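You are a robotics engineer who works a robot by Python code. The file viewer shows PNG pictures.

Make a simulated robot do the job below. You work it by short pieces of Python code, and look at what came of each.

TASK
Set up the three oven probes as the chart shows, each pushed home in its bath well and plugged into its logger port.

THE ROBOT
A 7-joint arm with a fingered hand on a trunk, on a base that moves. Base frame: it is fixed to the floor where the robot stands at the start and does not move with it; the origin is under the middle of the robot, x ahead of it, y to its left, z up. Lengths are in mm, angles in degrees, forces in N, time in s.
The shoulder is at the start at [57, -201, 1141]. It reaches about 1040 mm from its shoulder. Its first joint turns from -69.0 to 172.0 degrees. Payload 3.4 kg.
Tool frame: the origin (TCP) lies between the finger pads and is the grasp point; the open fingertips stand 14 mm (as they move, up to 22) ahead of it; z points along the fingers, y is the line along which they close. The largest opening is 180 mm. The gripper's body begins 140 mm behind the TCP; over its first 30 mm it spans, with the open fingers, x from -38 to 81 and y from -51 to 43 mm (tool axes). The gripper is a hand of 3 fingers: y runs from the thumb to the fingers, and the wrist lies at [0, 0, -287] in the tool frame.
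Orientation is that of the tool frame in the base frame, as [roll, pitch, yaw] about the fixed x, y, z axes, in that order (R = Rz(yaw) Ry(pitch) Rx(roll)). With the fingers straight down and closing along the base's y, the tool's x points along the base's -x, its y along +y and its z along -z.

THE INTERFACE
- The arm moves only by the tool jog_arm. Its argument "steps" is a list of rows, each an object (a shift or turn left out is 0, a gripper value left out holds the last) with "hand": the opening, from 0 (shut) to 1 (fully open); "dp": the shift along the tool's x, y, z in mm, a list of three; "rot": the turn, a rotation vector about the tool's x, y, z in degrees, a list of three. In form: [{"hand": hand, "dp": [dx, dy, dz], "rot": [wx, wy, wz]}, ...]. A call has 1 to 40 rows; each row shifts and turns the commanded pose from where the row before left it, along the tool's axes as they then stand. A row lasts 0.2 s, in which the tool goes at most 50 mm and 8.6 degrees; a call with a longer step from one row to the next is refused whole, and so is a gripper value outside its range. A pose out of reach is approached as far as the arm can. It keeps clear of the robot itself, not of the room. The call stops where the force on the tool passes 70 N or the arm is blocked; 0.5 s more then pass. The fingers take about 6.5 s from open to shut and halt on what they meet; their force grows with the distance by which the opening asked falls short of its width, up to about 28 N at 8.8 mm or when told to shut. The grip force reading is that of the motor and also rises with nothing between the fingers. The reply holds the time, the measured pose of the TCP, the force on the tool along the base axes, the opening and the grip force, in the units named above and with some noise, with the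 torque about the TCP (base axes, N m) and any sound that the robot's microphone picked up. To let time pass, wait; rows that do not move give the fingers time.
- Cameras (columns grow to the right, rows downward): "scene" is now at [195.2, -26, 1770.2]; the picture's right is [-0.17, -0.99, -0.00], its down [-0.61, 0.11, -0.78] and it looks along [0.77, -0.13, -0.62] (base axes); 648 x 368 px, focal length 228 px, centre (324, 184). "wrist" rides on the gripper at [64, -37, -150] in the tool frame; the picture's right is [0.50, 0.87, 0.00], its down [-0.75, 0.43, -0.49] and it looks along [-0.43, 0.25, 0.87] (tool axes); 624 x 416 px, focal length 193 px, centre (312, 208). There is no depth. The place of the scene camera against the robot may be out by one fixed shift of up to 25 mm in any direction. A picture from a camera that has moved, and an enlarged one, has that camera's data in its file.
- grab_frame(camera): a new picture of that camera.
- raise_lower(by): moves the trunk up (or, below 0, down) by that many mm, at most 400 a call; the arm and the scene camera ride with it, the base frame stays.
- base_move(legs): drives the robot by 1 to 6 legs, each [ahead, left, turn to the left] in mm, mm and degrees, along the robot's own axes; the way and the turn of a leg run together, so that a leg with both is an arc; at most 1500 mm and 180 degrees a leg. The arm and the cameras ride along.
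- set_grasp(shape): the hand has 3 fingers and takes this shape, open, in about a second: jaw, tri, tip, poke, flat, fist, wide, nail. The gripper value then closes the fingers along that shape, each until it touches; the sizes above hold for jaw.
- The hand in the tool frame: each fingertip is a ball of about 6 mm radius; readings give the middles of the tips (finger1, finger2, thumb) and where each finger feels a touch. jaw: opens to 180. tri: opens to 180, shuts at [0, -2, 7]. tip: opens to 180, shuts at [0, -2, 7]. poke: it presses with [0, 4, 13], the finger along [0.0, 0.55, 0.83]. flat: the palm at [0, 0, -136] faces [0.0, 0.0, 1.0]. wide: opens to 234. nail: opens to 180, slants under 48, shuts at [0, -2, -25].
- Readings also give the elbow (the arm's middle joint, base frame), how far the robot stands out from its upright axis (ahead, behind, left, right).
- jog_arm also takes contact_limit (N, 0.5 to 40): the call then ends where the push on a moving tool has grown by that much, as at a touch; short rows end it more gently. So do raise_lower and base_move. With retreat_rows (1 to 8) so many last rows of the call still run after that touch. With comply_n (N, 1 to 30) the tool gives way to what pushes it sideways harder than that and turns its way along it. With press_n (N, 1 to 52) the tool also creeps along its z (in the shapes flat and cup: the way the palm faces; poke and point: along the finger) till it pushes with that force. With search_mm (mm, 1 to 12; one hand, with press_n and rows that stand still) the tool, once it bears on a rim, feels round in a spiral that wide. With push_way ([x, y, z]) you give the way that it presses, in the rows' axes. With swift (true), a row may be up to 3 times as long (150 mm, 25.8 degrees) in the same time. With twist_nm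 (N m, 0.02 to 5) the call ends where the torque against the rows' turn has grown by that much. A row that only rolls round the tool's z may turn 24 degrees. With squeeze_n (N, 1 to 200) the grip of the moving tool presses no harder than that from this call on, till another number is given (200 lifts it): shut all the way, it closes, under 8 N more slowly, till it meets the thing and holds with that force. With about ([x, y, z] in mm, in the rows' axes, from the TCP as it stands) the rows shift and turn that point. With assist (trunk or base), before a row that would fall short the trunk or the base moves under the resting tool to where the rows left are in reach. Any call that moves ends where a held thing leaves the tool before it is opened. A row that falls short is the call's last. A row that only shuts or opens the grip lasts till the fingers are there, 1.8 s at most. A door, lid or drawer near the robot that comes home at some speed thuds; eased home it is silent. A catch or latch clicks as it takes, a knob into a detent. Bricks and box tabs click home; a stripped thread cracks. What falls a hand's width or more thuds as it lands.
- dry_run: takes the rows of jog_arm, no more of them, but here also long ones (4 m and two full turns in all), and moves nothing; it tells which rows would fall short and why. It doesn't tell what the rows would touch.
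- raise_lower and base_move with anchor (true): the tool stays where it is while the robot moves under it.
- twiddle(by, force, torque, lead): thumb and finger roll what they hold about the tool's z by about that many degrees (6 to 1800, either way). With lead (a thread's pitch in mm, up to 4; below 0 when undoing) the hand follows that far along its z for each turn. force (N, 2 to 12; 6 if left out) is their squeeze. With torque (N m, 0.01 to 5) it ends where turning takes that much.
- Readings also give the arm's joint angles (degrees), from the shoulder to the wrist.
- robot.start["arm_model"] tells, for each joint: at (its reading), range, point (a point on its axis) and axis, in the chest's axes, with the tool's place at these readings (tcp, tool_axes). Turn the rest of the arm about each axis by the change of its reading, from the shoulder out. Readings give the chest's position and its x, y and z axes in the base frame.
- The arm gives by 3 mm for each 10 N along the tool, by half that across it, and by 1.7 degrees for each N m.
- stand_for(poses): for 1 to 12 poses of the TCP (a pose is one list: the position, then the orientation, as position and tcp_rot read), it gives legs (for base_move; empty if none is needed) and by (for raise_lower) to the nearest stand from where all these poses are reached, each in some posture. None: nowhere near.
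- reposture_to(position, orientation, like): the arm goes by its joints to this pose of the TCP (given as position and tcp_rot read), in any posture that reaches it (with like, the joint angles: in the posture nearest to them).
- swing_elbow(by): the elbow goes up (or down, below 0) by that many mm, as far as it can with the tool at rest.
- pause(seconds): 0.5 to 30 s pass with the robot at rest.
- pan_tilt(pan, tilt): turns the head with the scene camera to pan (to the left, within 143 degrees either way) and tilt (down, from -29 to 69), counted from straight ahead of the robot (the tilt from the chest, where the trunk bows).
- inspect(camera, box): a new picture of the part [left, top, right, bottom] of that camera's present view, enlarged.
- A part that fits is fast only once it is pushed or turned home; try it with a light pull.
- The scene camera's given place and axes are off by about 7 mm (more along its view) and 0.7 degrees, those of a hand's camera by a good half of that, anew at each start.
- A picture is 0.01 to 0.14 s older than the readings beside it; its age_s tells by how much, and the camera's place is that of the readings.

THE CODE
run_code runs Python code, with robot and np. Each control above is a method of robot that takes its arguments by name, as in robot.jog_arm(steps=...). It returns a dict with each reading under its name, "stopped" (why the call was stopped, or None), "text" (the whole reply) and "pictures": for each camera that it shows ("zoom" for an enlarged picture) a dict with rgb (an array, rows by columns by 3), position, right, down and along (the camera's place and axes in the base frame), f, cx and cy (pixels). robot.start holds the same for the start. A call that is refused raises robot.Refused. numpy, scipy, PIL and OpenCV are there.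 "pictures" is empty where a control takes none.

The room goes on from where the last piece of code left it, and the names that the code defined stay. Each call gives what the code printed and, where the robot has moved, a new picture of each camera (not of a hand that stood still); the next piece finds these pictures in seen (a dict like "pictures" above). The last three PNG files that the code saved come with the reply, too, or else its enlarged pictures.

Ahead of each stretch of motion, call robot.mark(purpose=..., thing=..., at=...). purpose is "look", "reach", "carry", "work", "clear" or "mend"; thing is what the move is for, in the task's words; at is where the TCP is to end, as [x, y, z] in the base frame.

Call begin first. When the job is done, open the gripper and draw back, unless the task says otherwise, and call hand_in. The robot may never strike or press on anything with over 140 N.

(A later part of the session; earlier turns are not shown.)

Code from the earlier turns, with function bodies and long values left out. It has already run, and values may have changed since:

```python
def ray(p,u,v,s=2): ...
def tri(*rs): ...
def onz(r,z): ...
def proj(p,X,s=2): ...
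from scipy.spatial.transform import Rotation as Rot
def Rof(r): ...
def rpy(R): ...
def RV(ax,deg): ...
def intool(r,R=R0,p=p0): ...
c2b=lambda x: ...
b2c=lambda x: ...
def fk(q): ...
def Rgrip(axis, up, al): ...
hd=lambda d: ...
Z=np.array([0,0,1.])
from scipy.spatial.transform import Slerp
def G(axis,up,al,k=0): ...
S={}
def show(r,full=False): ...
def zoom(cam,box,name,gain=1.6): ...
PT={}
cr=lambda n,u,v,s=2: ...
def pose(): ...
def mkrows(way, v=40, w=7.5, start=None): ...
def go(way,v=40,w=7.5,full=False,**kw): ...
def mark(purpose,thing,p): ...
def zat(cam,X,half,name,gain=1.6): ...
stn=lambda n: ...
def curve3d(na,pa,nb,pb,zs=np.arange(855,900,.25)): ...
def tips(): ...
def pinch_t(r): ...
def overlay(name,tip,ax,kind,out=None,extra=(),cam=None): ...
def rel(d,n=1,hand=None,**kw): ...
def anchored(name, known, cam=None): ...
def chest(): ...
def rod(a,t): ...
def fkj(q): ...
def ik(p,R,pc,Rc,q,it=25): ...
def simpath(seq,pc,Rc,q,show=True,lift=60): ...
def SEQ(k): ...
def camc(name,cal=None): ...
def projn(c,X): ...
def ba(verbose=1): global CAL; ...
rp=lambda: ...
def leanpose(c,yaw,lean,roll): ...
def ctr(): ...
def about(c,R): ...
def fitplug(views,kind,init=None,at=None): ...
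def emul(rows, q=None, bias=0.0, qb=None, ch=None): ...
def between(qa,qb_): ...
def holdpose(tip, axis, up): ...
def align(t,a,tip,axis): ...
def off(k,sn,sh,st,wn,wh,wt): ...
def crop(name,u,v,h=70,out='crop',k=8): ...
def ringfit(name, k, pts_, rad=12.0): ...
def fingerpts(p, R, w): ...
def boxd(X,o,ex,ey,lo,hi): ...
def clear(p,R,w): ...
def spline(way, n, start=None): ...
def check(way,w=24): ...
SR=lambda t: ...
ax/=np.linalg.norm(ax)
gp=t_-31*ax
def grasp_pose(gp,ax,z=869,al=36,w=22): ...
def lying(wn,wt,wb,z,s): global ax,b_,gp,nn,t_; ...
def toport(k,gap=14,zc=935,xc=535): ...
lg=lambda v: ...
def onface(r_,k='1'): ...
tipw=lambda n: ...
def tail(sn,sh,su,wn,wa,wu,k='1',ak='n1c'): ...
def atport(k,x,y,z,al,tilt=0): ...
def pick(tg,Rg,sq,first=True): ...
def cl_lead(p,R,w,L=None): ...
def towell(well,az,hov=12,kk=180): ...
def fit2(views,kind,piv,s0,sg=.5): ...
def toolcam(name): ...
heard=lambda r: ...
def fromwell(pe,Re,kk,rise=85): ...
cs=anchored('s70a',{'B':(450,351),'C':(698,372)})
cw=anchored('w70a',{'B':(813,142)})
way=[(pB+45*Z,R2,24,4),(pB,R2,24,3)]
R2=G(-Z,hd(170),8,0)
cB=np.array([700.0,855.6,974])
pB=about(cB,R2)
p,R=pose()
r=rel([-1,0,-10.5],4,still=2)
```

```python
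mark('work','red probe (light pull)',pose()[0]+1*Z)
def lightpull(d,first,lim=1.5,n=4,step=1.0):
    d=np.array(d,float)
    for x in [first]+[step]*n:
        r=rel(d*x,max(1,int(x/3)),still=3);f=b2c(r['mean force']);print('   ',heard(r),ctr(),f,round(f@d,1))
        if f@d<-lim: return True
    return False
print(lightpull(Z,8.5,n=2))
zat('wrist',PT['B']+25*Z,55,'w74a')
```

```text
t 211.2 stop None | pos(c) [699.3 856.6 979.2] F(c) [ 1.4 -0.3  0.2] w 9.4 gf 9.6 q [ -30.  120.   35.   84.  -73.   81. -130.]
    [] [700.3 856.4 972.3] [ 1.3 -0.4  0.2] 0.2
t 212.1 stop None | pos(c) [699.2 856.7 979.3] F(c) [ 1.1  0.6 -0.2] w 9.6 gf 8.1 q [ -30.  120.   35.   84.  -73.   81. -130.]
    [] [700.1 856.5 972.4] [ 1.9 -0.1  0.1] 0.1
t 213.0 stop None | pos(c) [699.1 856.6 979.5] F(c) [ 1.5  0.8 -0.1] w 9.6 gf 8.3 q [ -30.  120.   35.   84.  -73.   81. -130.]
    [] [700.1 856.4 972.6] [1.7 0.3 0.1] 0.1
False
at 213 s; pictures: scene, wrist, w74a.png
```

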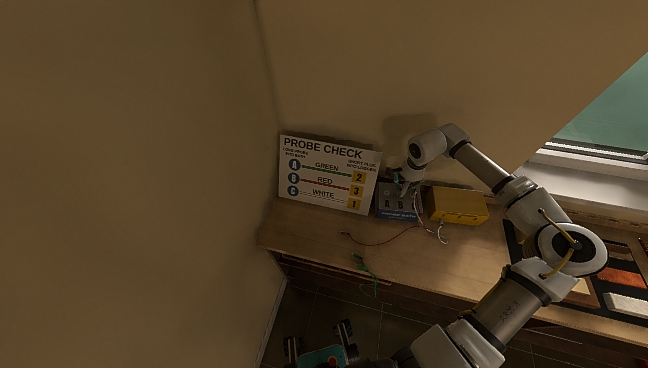

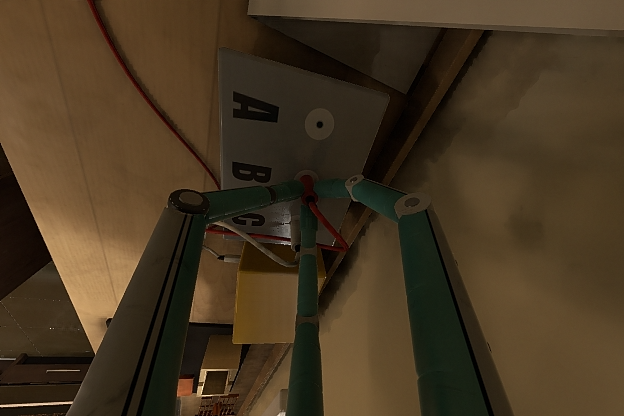

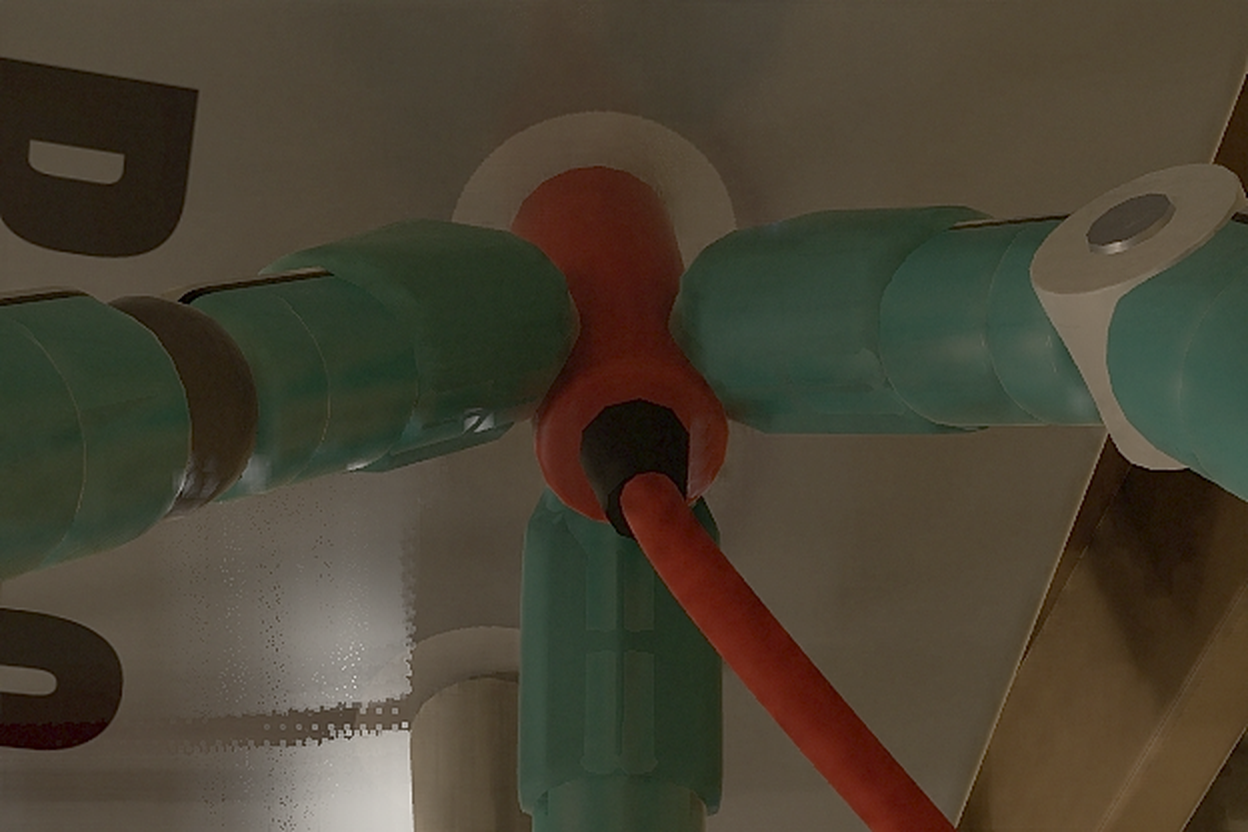

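```python
print(lightpull(Z,1.6,lim=1.0,n=1,step=0.8))
zat('wrist',PT['B']+25*Z,55,'w75a')
```

```text
t 213.9 stop None | pos(c) [698.1 856.8 980.7] F(c) [ 1.7 -0.6 -2. ] w 9.5 gf 11.9 q [ -30.  120.   35.   84.  -73.   81. -130.]
    [] [699.  856.6 973.8] [ 1.5  0.2 -2.7] -2.7
True
at 214 s; pictures: scene, wrist, w75a.png
```

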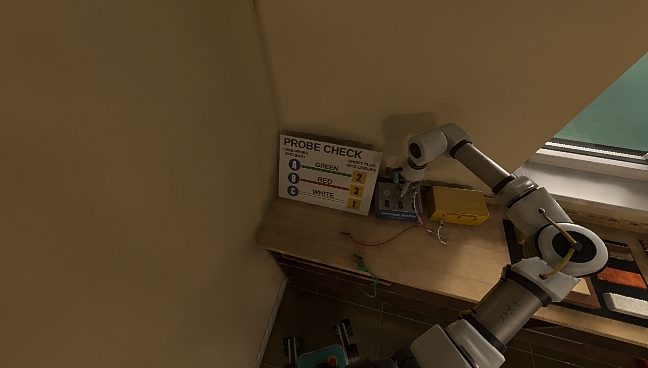

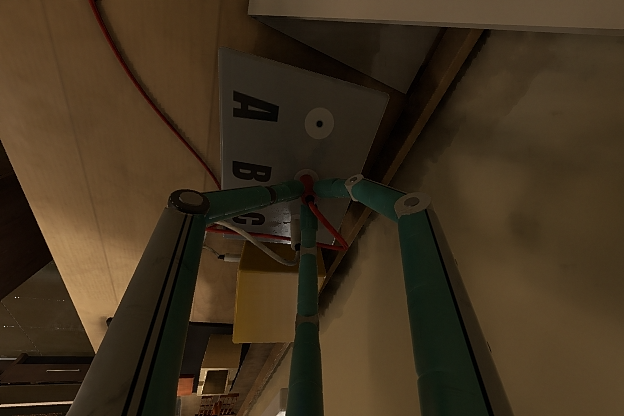

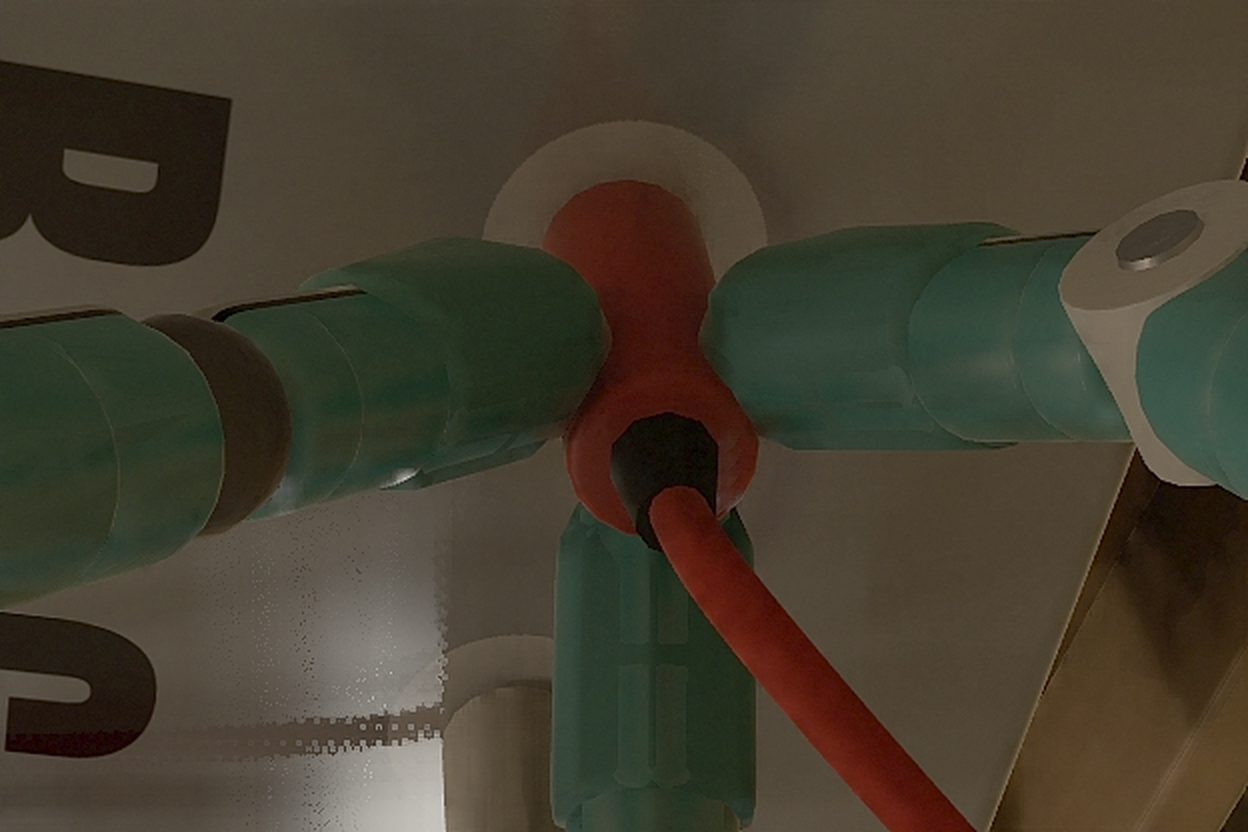

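```python
mark('work','red probe into well B',pose()[0]-2*Z)
r=rel([0.6,0,-11.5],3,still=2);print(heard(r),ctr(),b2c(r['mean force']))
zat('wrist',PT['B']+25*Z,55,'w76a')
r=rel([0,0,6.5],2,still=1)
r=rel([0,0,0],1,hand=24,squeeze_n=200)
p,R=pose()
R3=G(-Z,hd(125),3,0);cC=PT['C']+(cB-PT['B'])+[-.5,.3,-0.5];pC=about(cC,R3)
sl=Slerp([0,1],Rot.from_matrix([R,R3]))
way=spline([(p+36*Z,sl(.05).as_matrix(),24),((p+pC)/2+56*Z,sl(.5).as_matrix(),24),(pC+40*Z,sl(.95).as_matrix(),24),(pC,R3,24)],None)
print(check(way),[cl_lead(w[0],w[1],24) for w in way])
```

```text
t 215.1 stop None | pos(c) [698.  857.2 978.1] F(c) [ 0.6 -1.6 11.4] w 10.4 gf 11.9 q [ -31.  120.   35.   84.  -73.   80. -130.]
[] [699.  857.  971.2] [ 1.1 -2.1  9.2]
t 215.7 stop None | pos(c) [699.8 856.2 979.3] F(c) [-0.4 -0.3  2.6] w 10.4 gf 11.7 q [ -32.  119.   36.   84.  -74.   82. -130.]
t 216.9 stop None | pos(c) [700.  856.2 976.9] F(c) [ 0.  -0.4  1.1] w 23.7 gf 0.1 q [ -32.  119.   36.   84.  -74.   82. -129.]
9 rows {'chart': 58.8, 'bath': 18.5, 'logger': 67.6, 'top': 104.5} (array([-30., 119.,  32.,  76., -69.,  87., -94.]), 411, array([ 401.,  608., 1280.]), np.float64(0.0)) every row is in reach
True [np.float64(15.0), np.float64(19.5), np.float64(16.6), np.float64(13.5), np.float64(11.7), np.float64(9.5), np.float64(1.4), np.float64(3.3), np.float64(5.8)]
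at 217 s; pictures: scene, wrist, w76a.png
```

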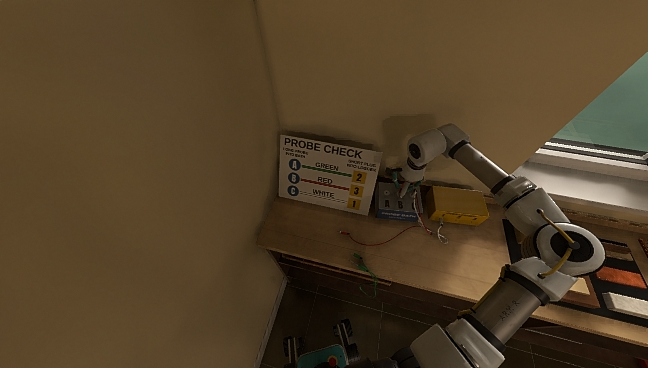

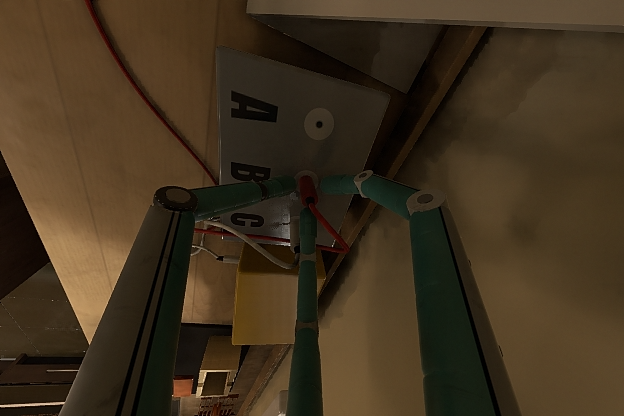

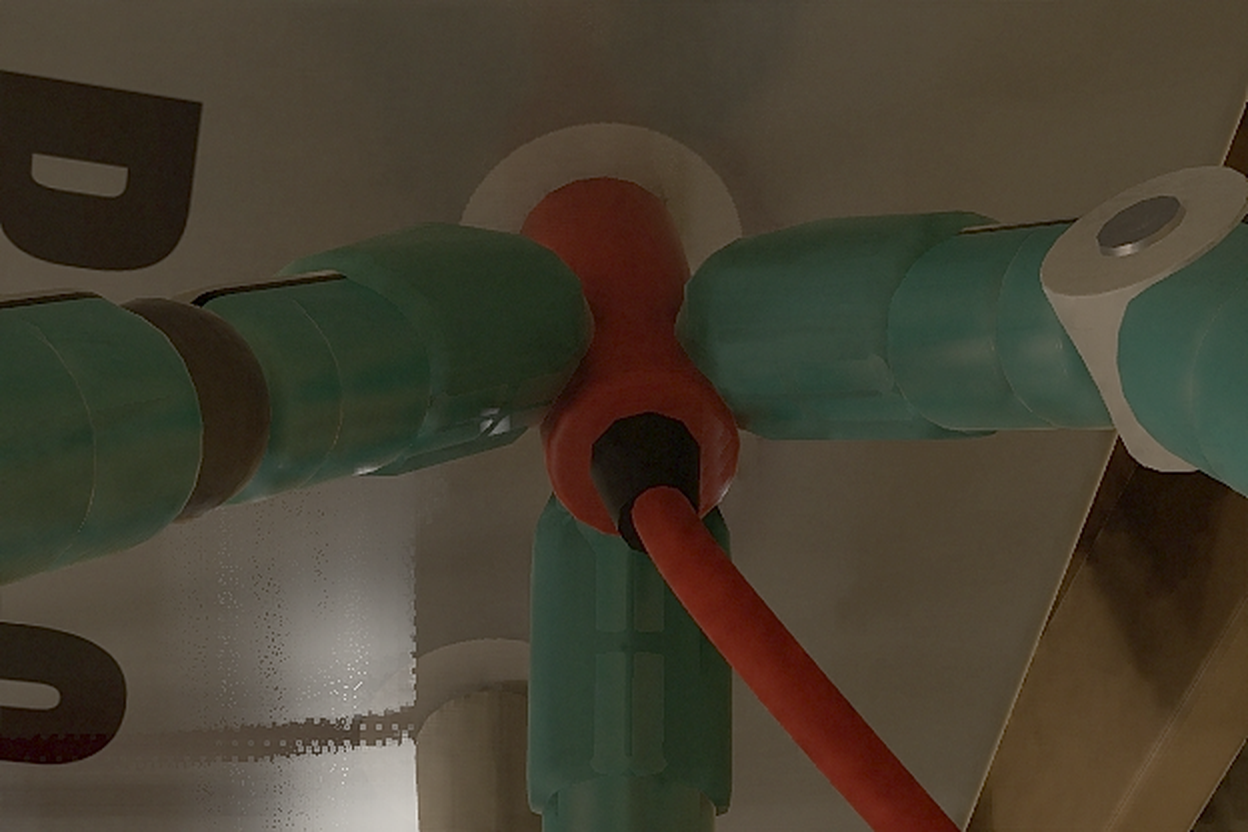

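```python
mark('reach','white probe (to try it with a light pull)',pC)
r=go(way+[way[-1]]);print(ctr(),heard(r))
zat('wrist',PT['C']+25*Z,55,'w77a');zat('scene',PT['B']+30*Z,18,'s77a')
```

```text
t 219.5 stop None | pos(c) [703.1 804.3 982.1] F(c) [-0.1 -0.6 -0.1] w 24.0 gf 0.1 q [-30. 119.  31.  76. -69.  86. -95.]
[703.3 804.  975.1] []
at 219 s; pictures: scene, wrist, w77a.png, s77a.png
```

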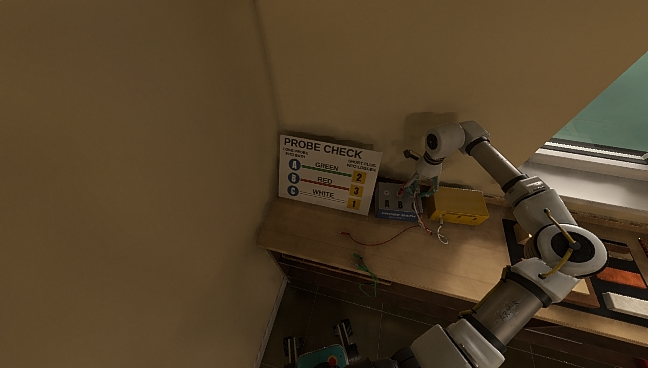

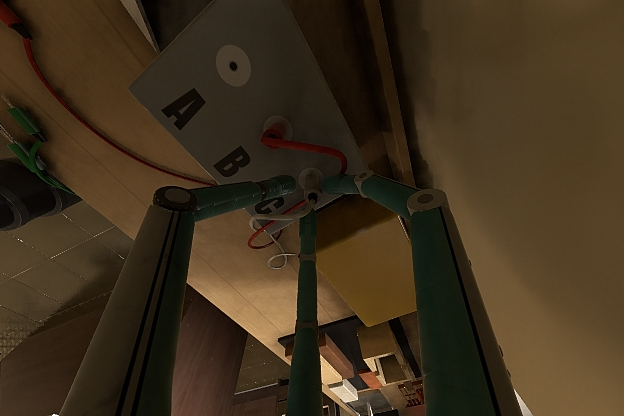

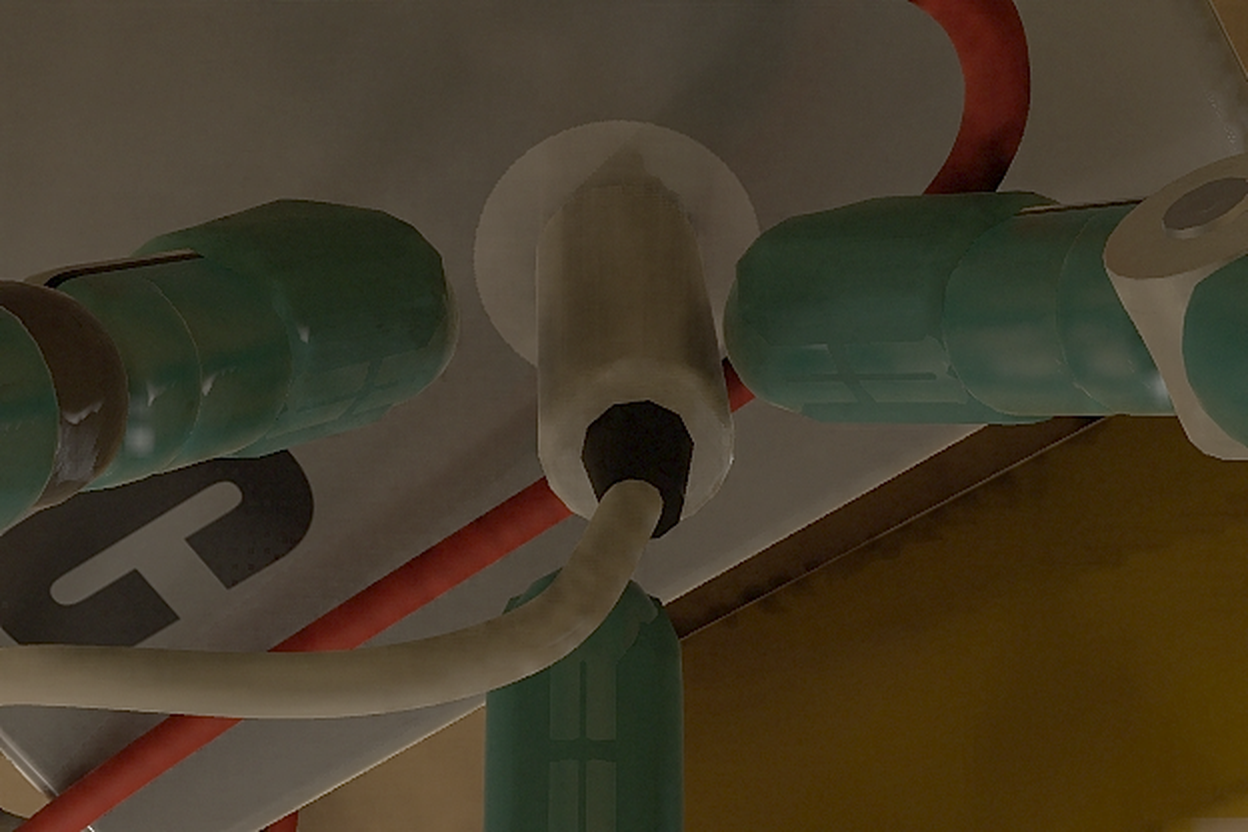

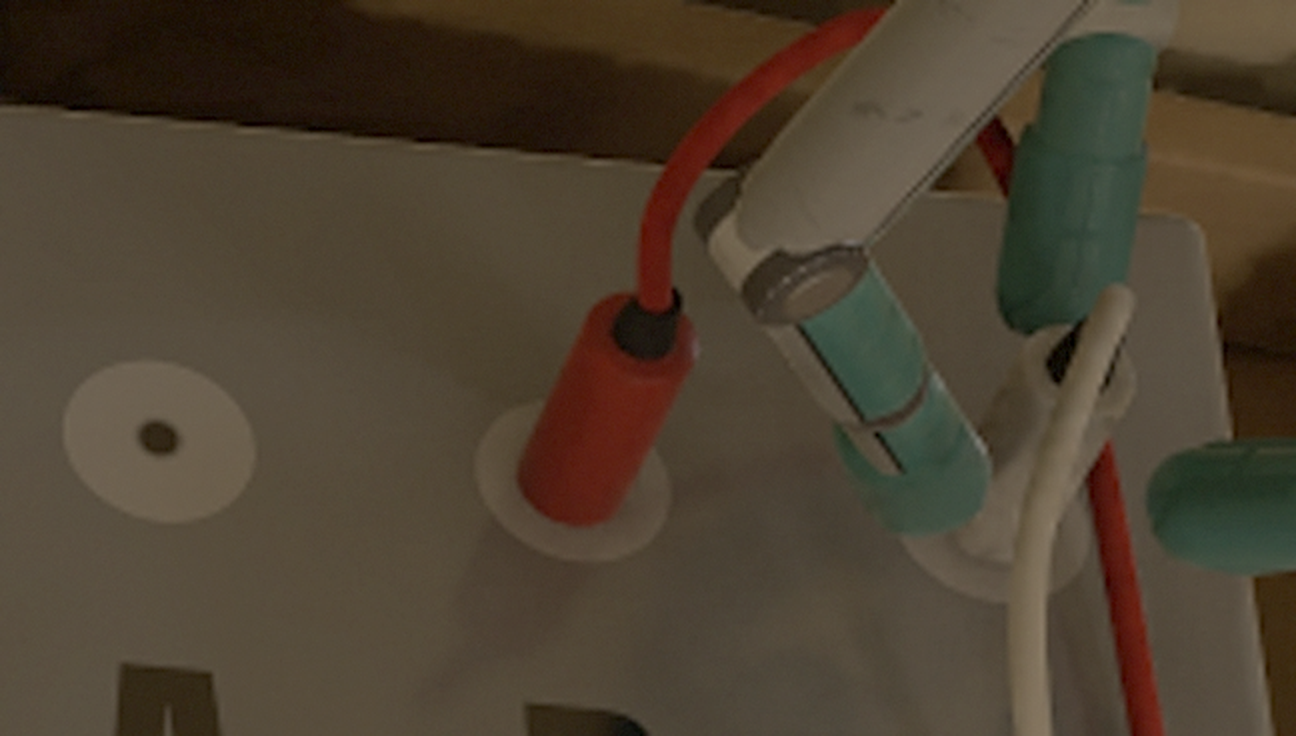

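```python
p,R=pose();p1=p+[3.7,-0.3,-1]
r=go([(p1,R,20,2),(p1,R,0,1)],squeeze_n=12);print(ctr(),S['fingertips'])
mark('work','white probe (light pull)',pose()[0]+2*Z)
print(lightpull(Z,2,lim=1.5,n=2,step=1))
zat('wrist',PT['C']+25*Z,55,'w78a');zat('scene',PT['C']+20*Z,18,'s78a')
```

```text
t 221.2 stop None | pos(c) [708.5 805.1 979.6] F(c) [-0.8  0.9 -0.7] w 9.4 gf 8.6 q [-31. 119.  31.  75. -68.  86. -95.]
[708.7 804.8 972.6] [[8.7, 4.6, 7.1], [-10.0, 5.4, 7.6], [0.1, -10.7, 6.6]]
t 222.1 stop None | pos(c) [709.  804.9 980.1] F(c) [-1.1  0.  -4.4] w 9.2 gf 12.3 q [-31. 119.  31.  75. -68.  86. -95.]
    [] [709.2 804.6 973.1] [-0.7  0.8 -3.6] -3.6
True
at 222 s; pictures: scene, wrist, w78a.png, s78a.png
```

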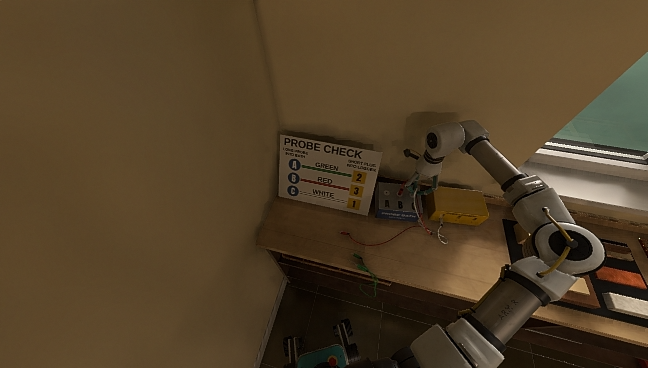

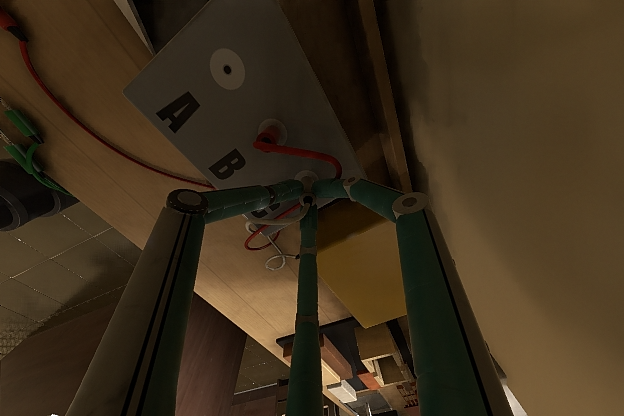

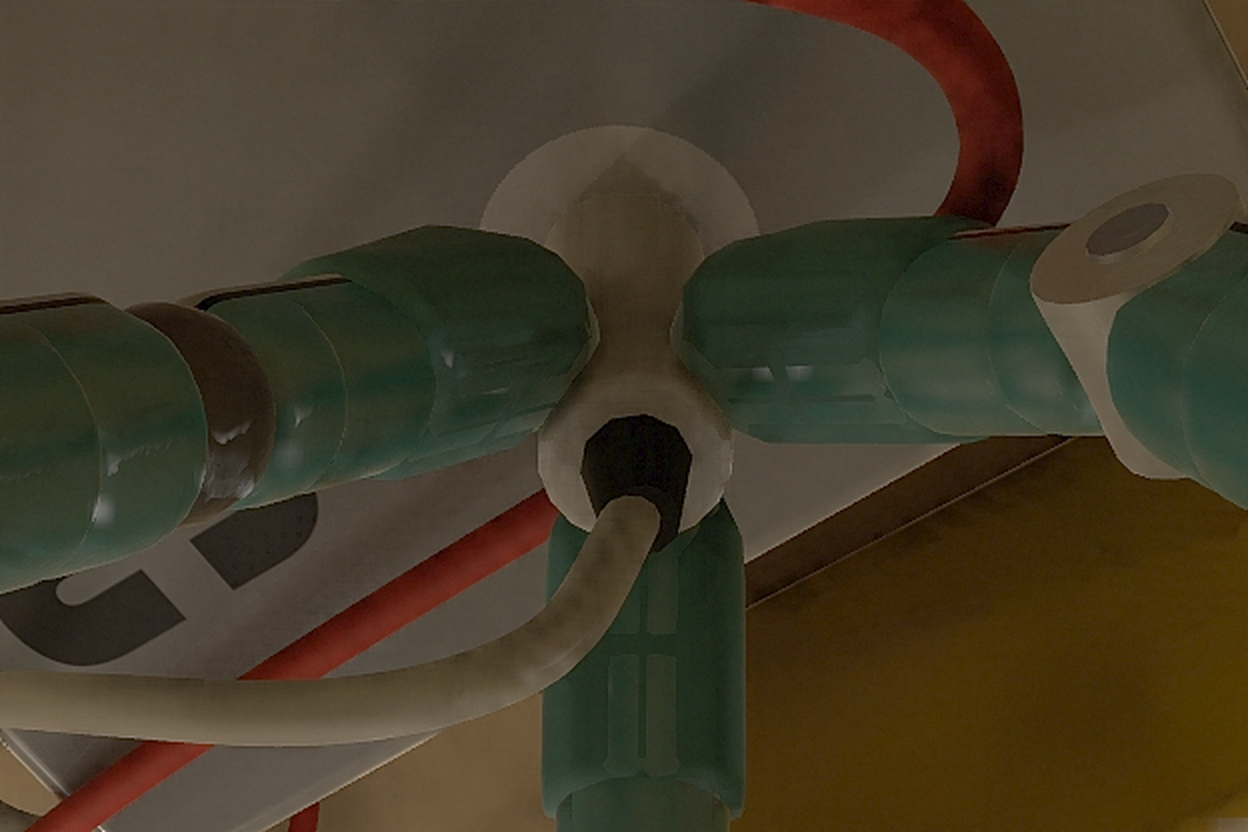

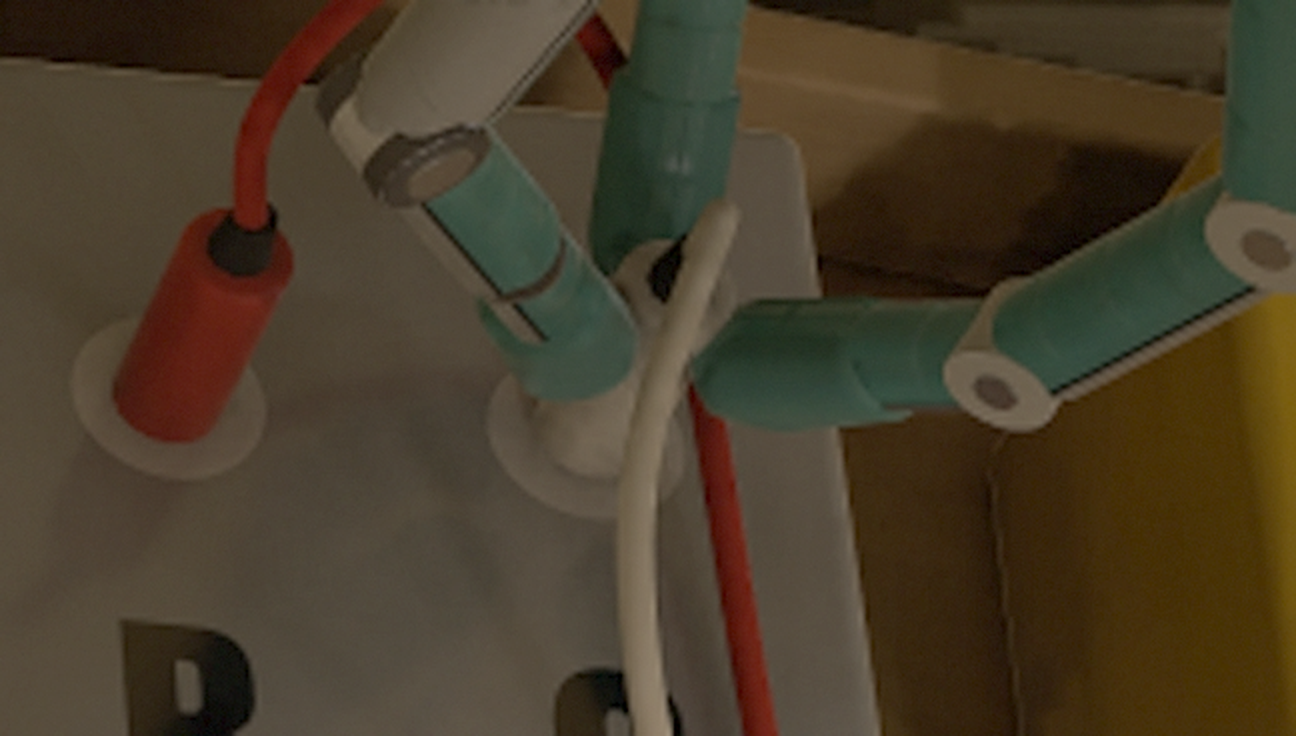

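```python
mark('work','white probe into well C',pose()[0]-2*Z)
r=rel([-0.8,0,-11.5],3,still=1);print(heard(r),ctr())
r=rel([0,0,6.5],2)
mark('clear','white probe',pose()[0]+60*Z)
r=rel([0,0,0],1,hand=24,squeeze_n=200)
p,R=pose()
lying('s64b',(432,252),(652,291),866.8,32)
tg,Rg=grasp_pose(gp-[4.5,4,0],ax,868,33,20);pe=tg+[0,-3,18]
sl=Slerp([0,1],Rot.from_matrix([R,Rg]));SR=lambda t:sl(t).as_matrix()
way=spline([(p+50*Z,R,24),([670,850,1055],SR(.15),22),([570,960,1000],SR(.6),20),([520,1020,930],SR(.92),20),(pe,Rg,20)],None)
ok=check(way);print([float(cl_lead(w[0],w[1],24)) for w in way])
if ok:
    mark('reach','red plug',pe)
    r=go(way,v=49,w=8.55);print(heard(r),b2c(S['elbow']))
    zat('wrist',gp,80,'w79a');zat('scene',PT['B']+30*Z,18,'s79a')
```

```text
t 223.3 stop None | pos(c) [709.  805.6 978.3] F(c) [-0.1 -0.4 10.9] w 9.2 gf 12.3 q [-31. 119.  31.  75. -68.  85. -95.]
[] [709.2 805.3 971.3]
t 223.9 stop None | pos(c) [707.9 805.8 979.1] F(c) [-1.2  1.6  2.6] w 9.0 gf 12.0 q [-31. 119.  31.  75. -68.  86. -96.]
t 225.0 stop None | pos(c) [708.3 804.2 977.3] F(c) [ 0.3 -0.8 -0.2] w 25.5 gf 0.0 q [-31. 119.  31.  75. -68.  86. -95.]
tip [ 515.5 1072.1  866.8] boot [ 518.1 1022.4  866.8] len 49.8 heading 93.0
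[[-245.8  197.7  970.5]
 [-263.4  170.8  970.2]
 [-230.1  169.3  969.6]]
17 rows {'chart': 55.6, 'bath': 31.4, 'logger': 80.1, 'top': 17.2} (array([-38.,  89.,  25., 116., -42.,  36., -75.]), 202, array([ 325.,  506., 1125.]), np.float64(0.0)) every row is in reach
[4.2, 5.1, 17.4, 29.6, 44.0, 59.4, 76.8, 89.1, 97.7, 101.4, 106.5, 113.2, 118.9, 123.5, 127.8, 132.4, 136.4]
t 229.0 stop None | pos(c) [ 512.9 1032.1  896.5] F(c) [-0.6 -0.3 -0.1] w 21.3 gf 0.0 q [-35.  89.  20. 116. -41.  36. -77.]
[] [ 321.2  503.6 1119.6]
at 229 s; pictures: scene, wrist, w79a.png, s79a.png
```

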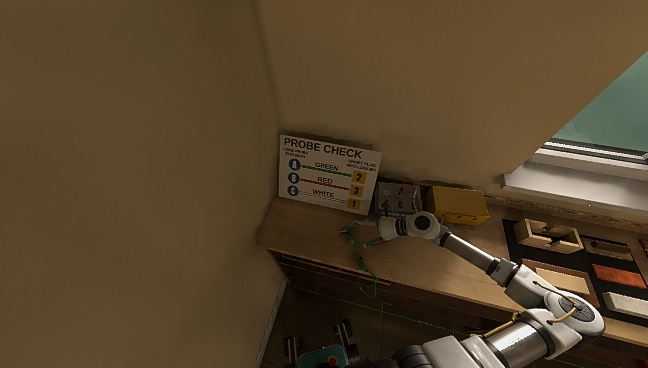

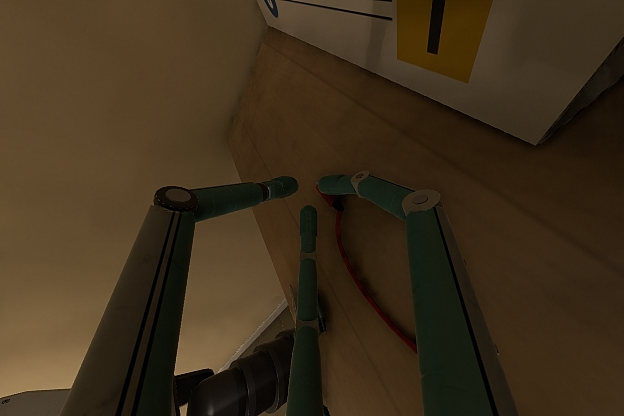

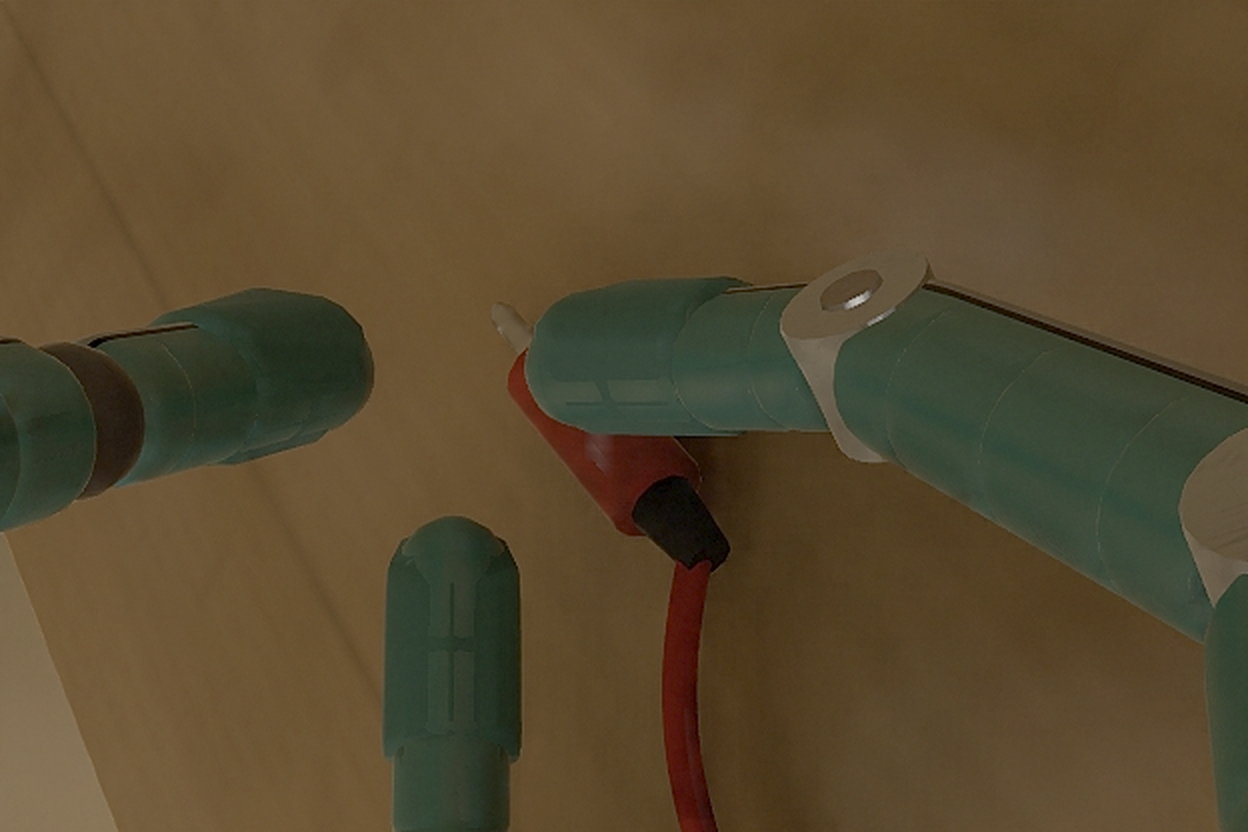

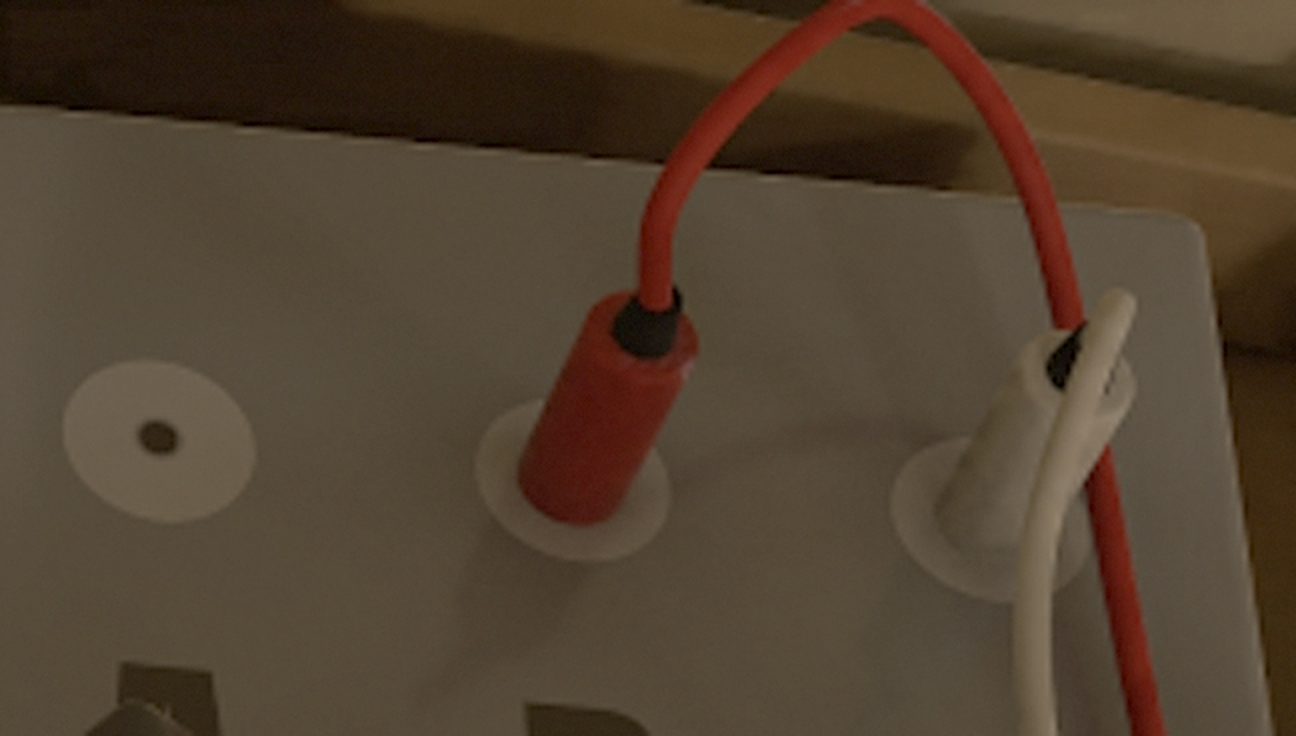

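```python
lying('w79a',(497,304),(704,553),866.8,32.5)
tg,Rg=grasp_pose(gp,ax,868,33,20)
mark('reach','red plug',tg-2*Z)
r=go([(tg+[0,0,3],Rg,20,2),(tg+[0,0,.7],Rg,20,1)])
print(rp());zat('wrist',gp,70,'w80a')
```

```text
tip [ 512.8 1068.7  866.8] boot [ 514.4 1019.3  866.8] len 49.5 heading 91.9
[[ -1.9  13.1 884.6]
 [ -3.  -15.  885.5]
 [ 10.4  -1.5 906. ]]
t 230.1 stop None | pos(c) [ 514.  1034.8  880.8] F(c) [ 0.3 -0.6  0.3] w 21.3 gf 0.1 q [-36.  90.  18. 116. -40.  33. -79.]
[[  0.4  14.4 869. ]
 [ -0.2 -13.7 869.7]
 [ 13.1   0.1 890.2]]
at 230 s; pictures: scene, wrist, w80a.png
```

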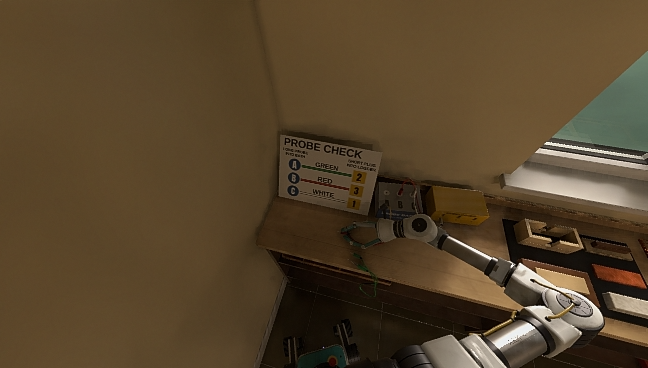

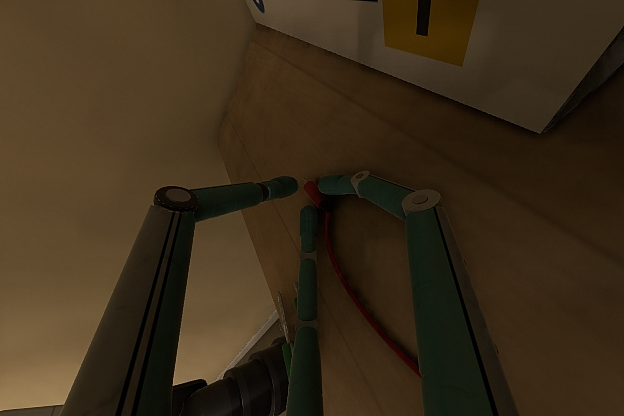

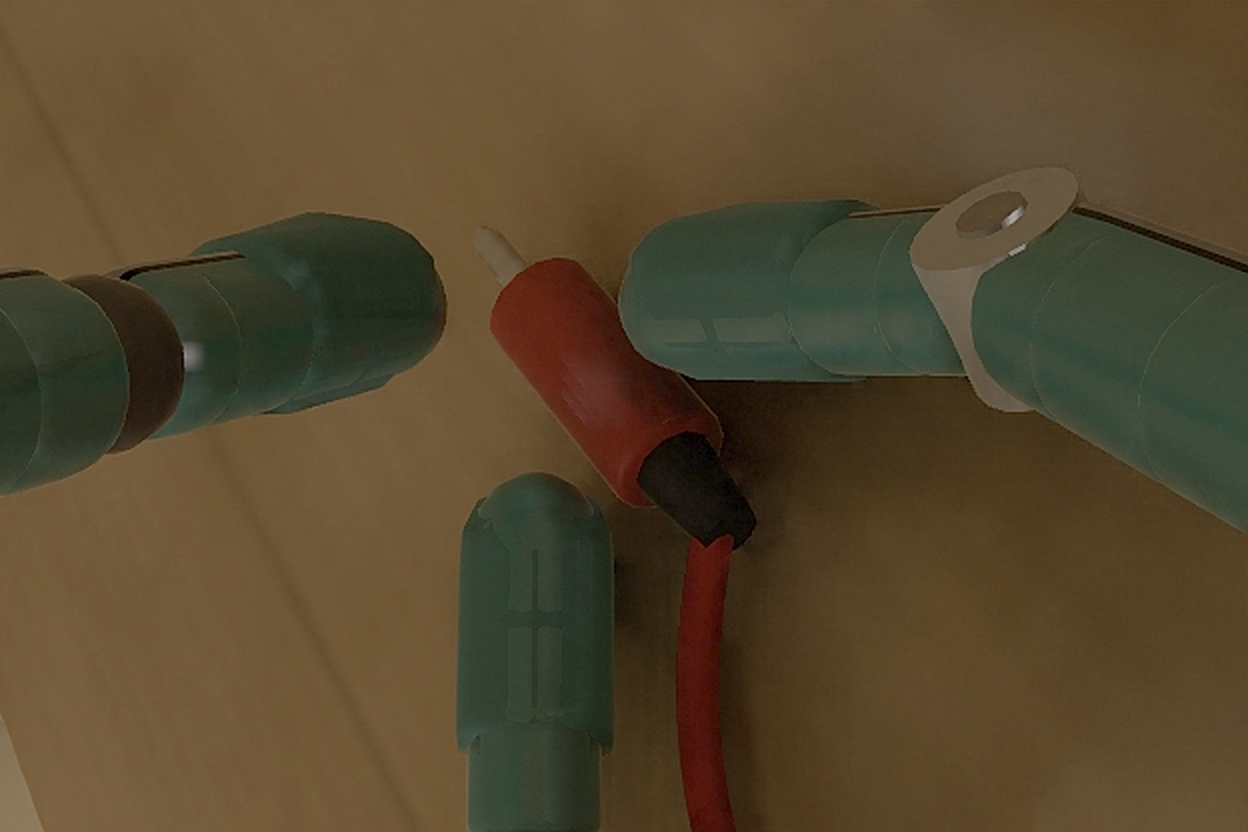

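```python
lying('w80a',(480,229),(725,526),866.8,32.5)
tg,Rg=grasp_pose(gp,ax,868,33,20)
r=pick(tg,Rg,1.5,first=False)
zat('wrist',gp,70,'w81a')
mark('carry','red plug',pose()[0]+30*Z)
r=rel([0,-5,40],5)
print(S['fingertips'],S['touch'])
zat('wrist',ctr(),60,'w81b');zat('scene',ctr(),26,'s81a')
```

```text
tip [ 513.6 1068.1  866.8] boot [ 515.4 1019.4  866.8] len 48.7 heading 92.1
[[  0.5  13.5 869. ]
 [  0.  -14.6 869.7]
 [ 13.3  -0.8 890.2]]
t 231.4 stop None | pos(c) [ 515.6 1033.9  870.2] F(c) [-0.  -2.4 10.9] w 10.5 gf 1.4 q [-37.  91.  17. 116. -36.  30. -84.]
[[  2.8  10.5 866.4]
 [  3.  -11.2 866.5]
 [ 10.8   1.1 876.4]] [[9.7, 0.3, 6.7], [-12.0, 0.0, 6.6], [0.3, -12.5, 7.9]] [[14.5, 5.4, 7.3], [-16.3, 6.0, 7.0], [0.3, -8.2, 10.1]]
t 232.5 stop stopped in row 4: the held thing left the tool; the commanded pose is now the measured one | pos(c) [ 514.9 1032.2  896.8] F(c) [ 0.4 -0.2 -0.4] w 10.0 gf 1.3 q [-34.  88.  20. 116. -44.  36. -74.]
[[11.1, 4.2, 7.5], [-10.5, 5.5, 7.0], [-0.2, -9.5, 7.5]] [[4.6, 4.9, 8.2], [-6.0, 6.0, 8.3], None]
at 234 s; pictures: scene, wrist, w81a.png, w81b.png, s81a.png
```

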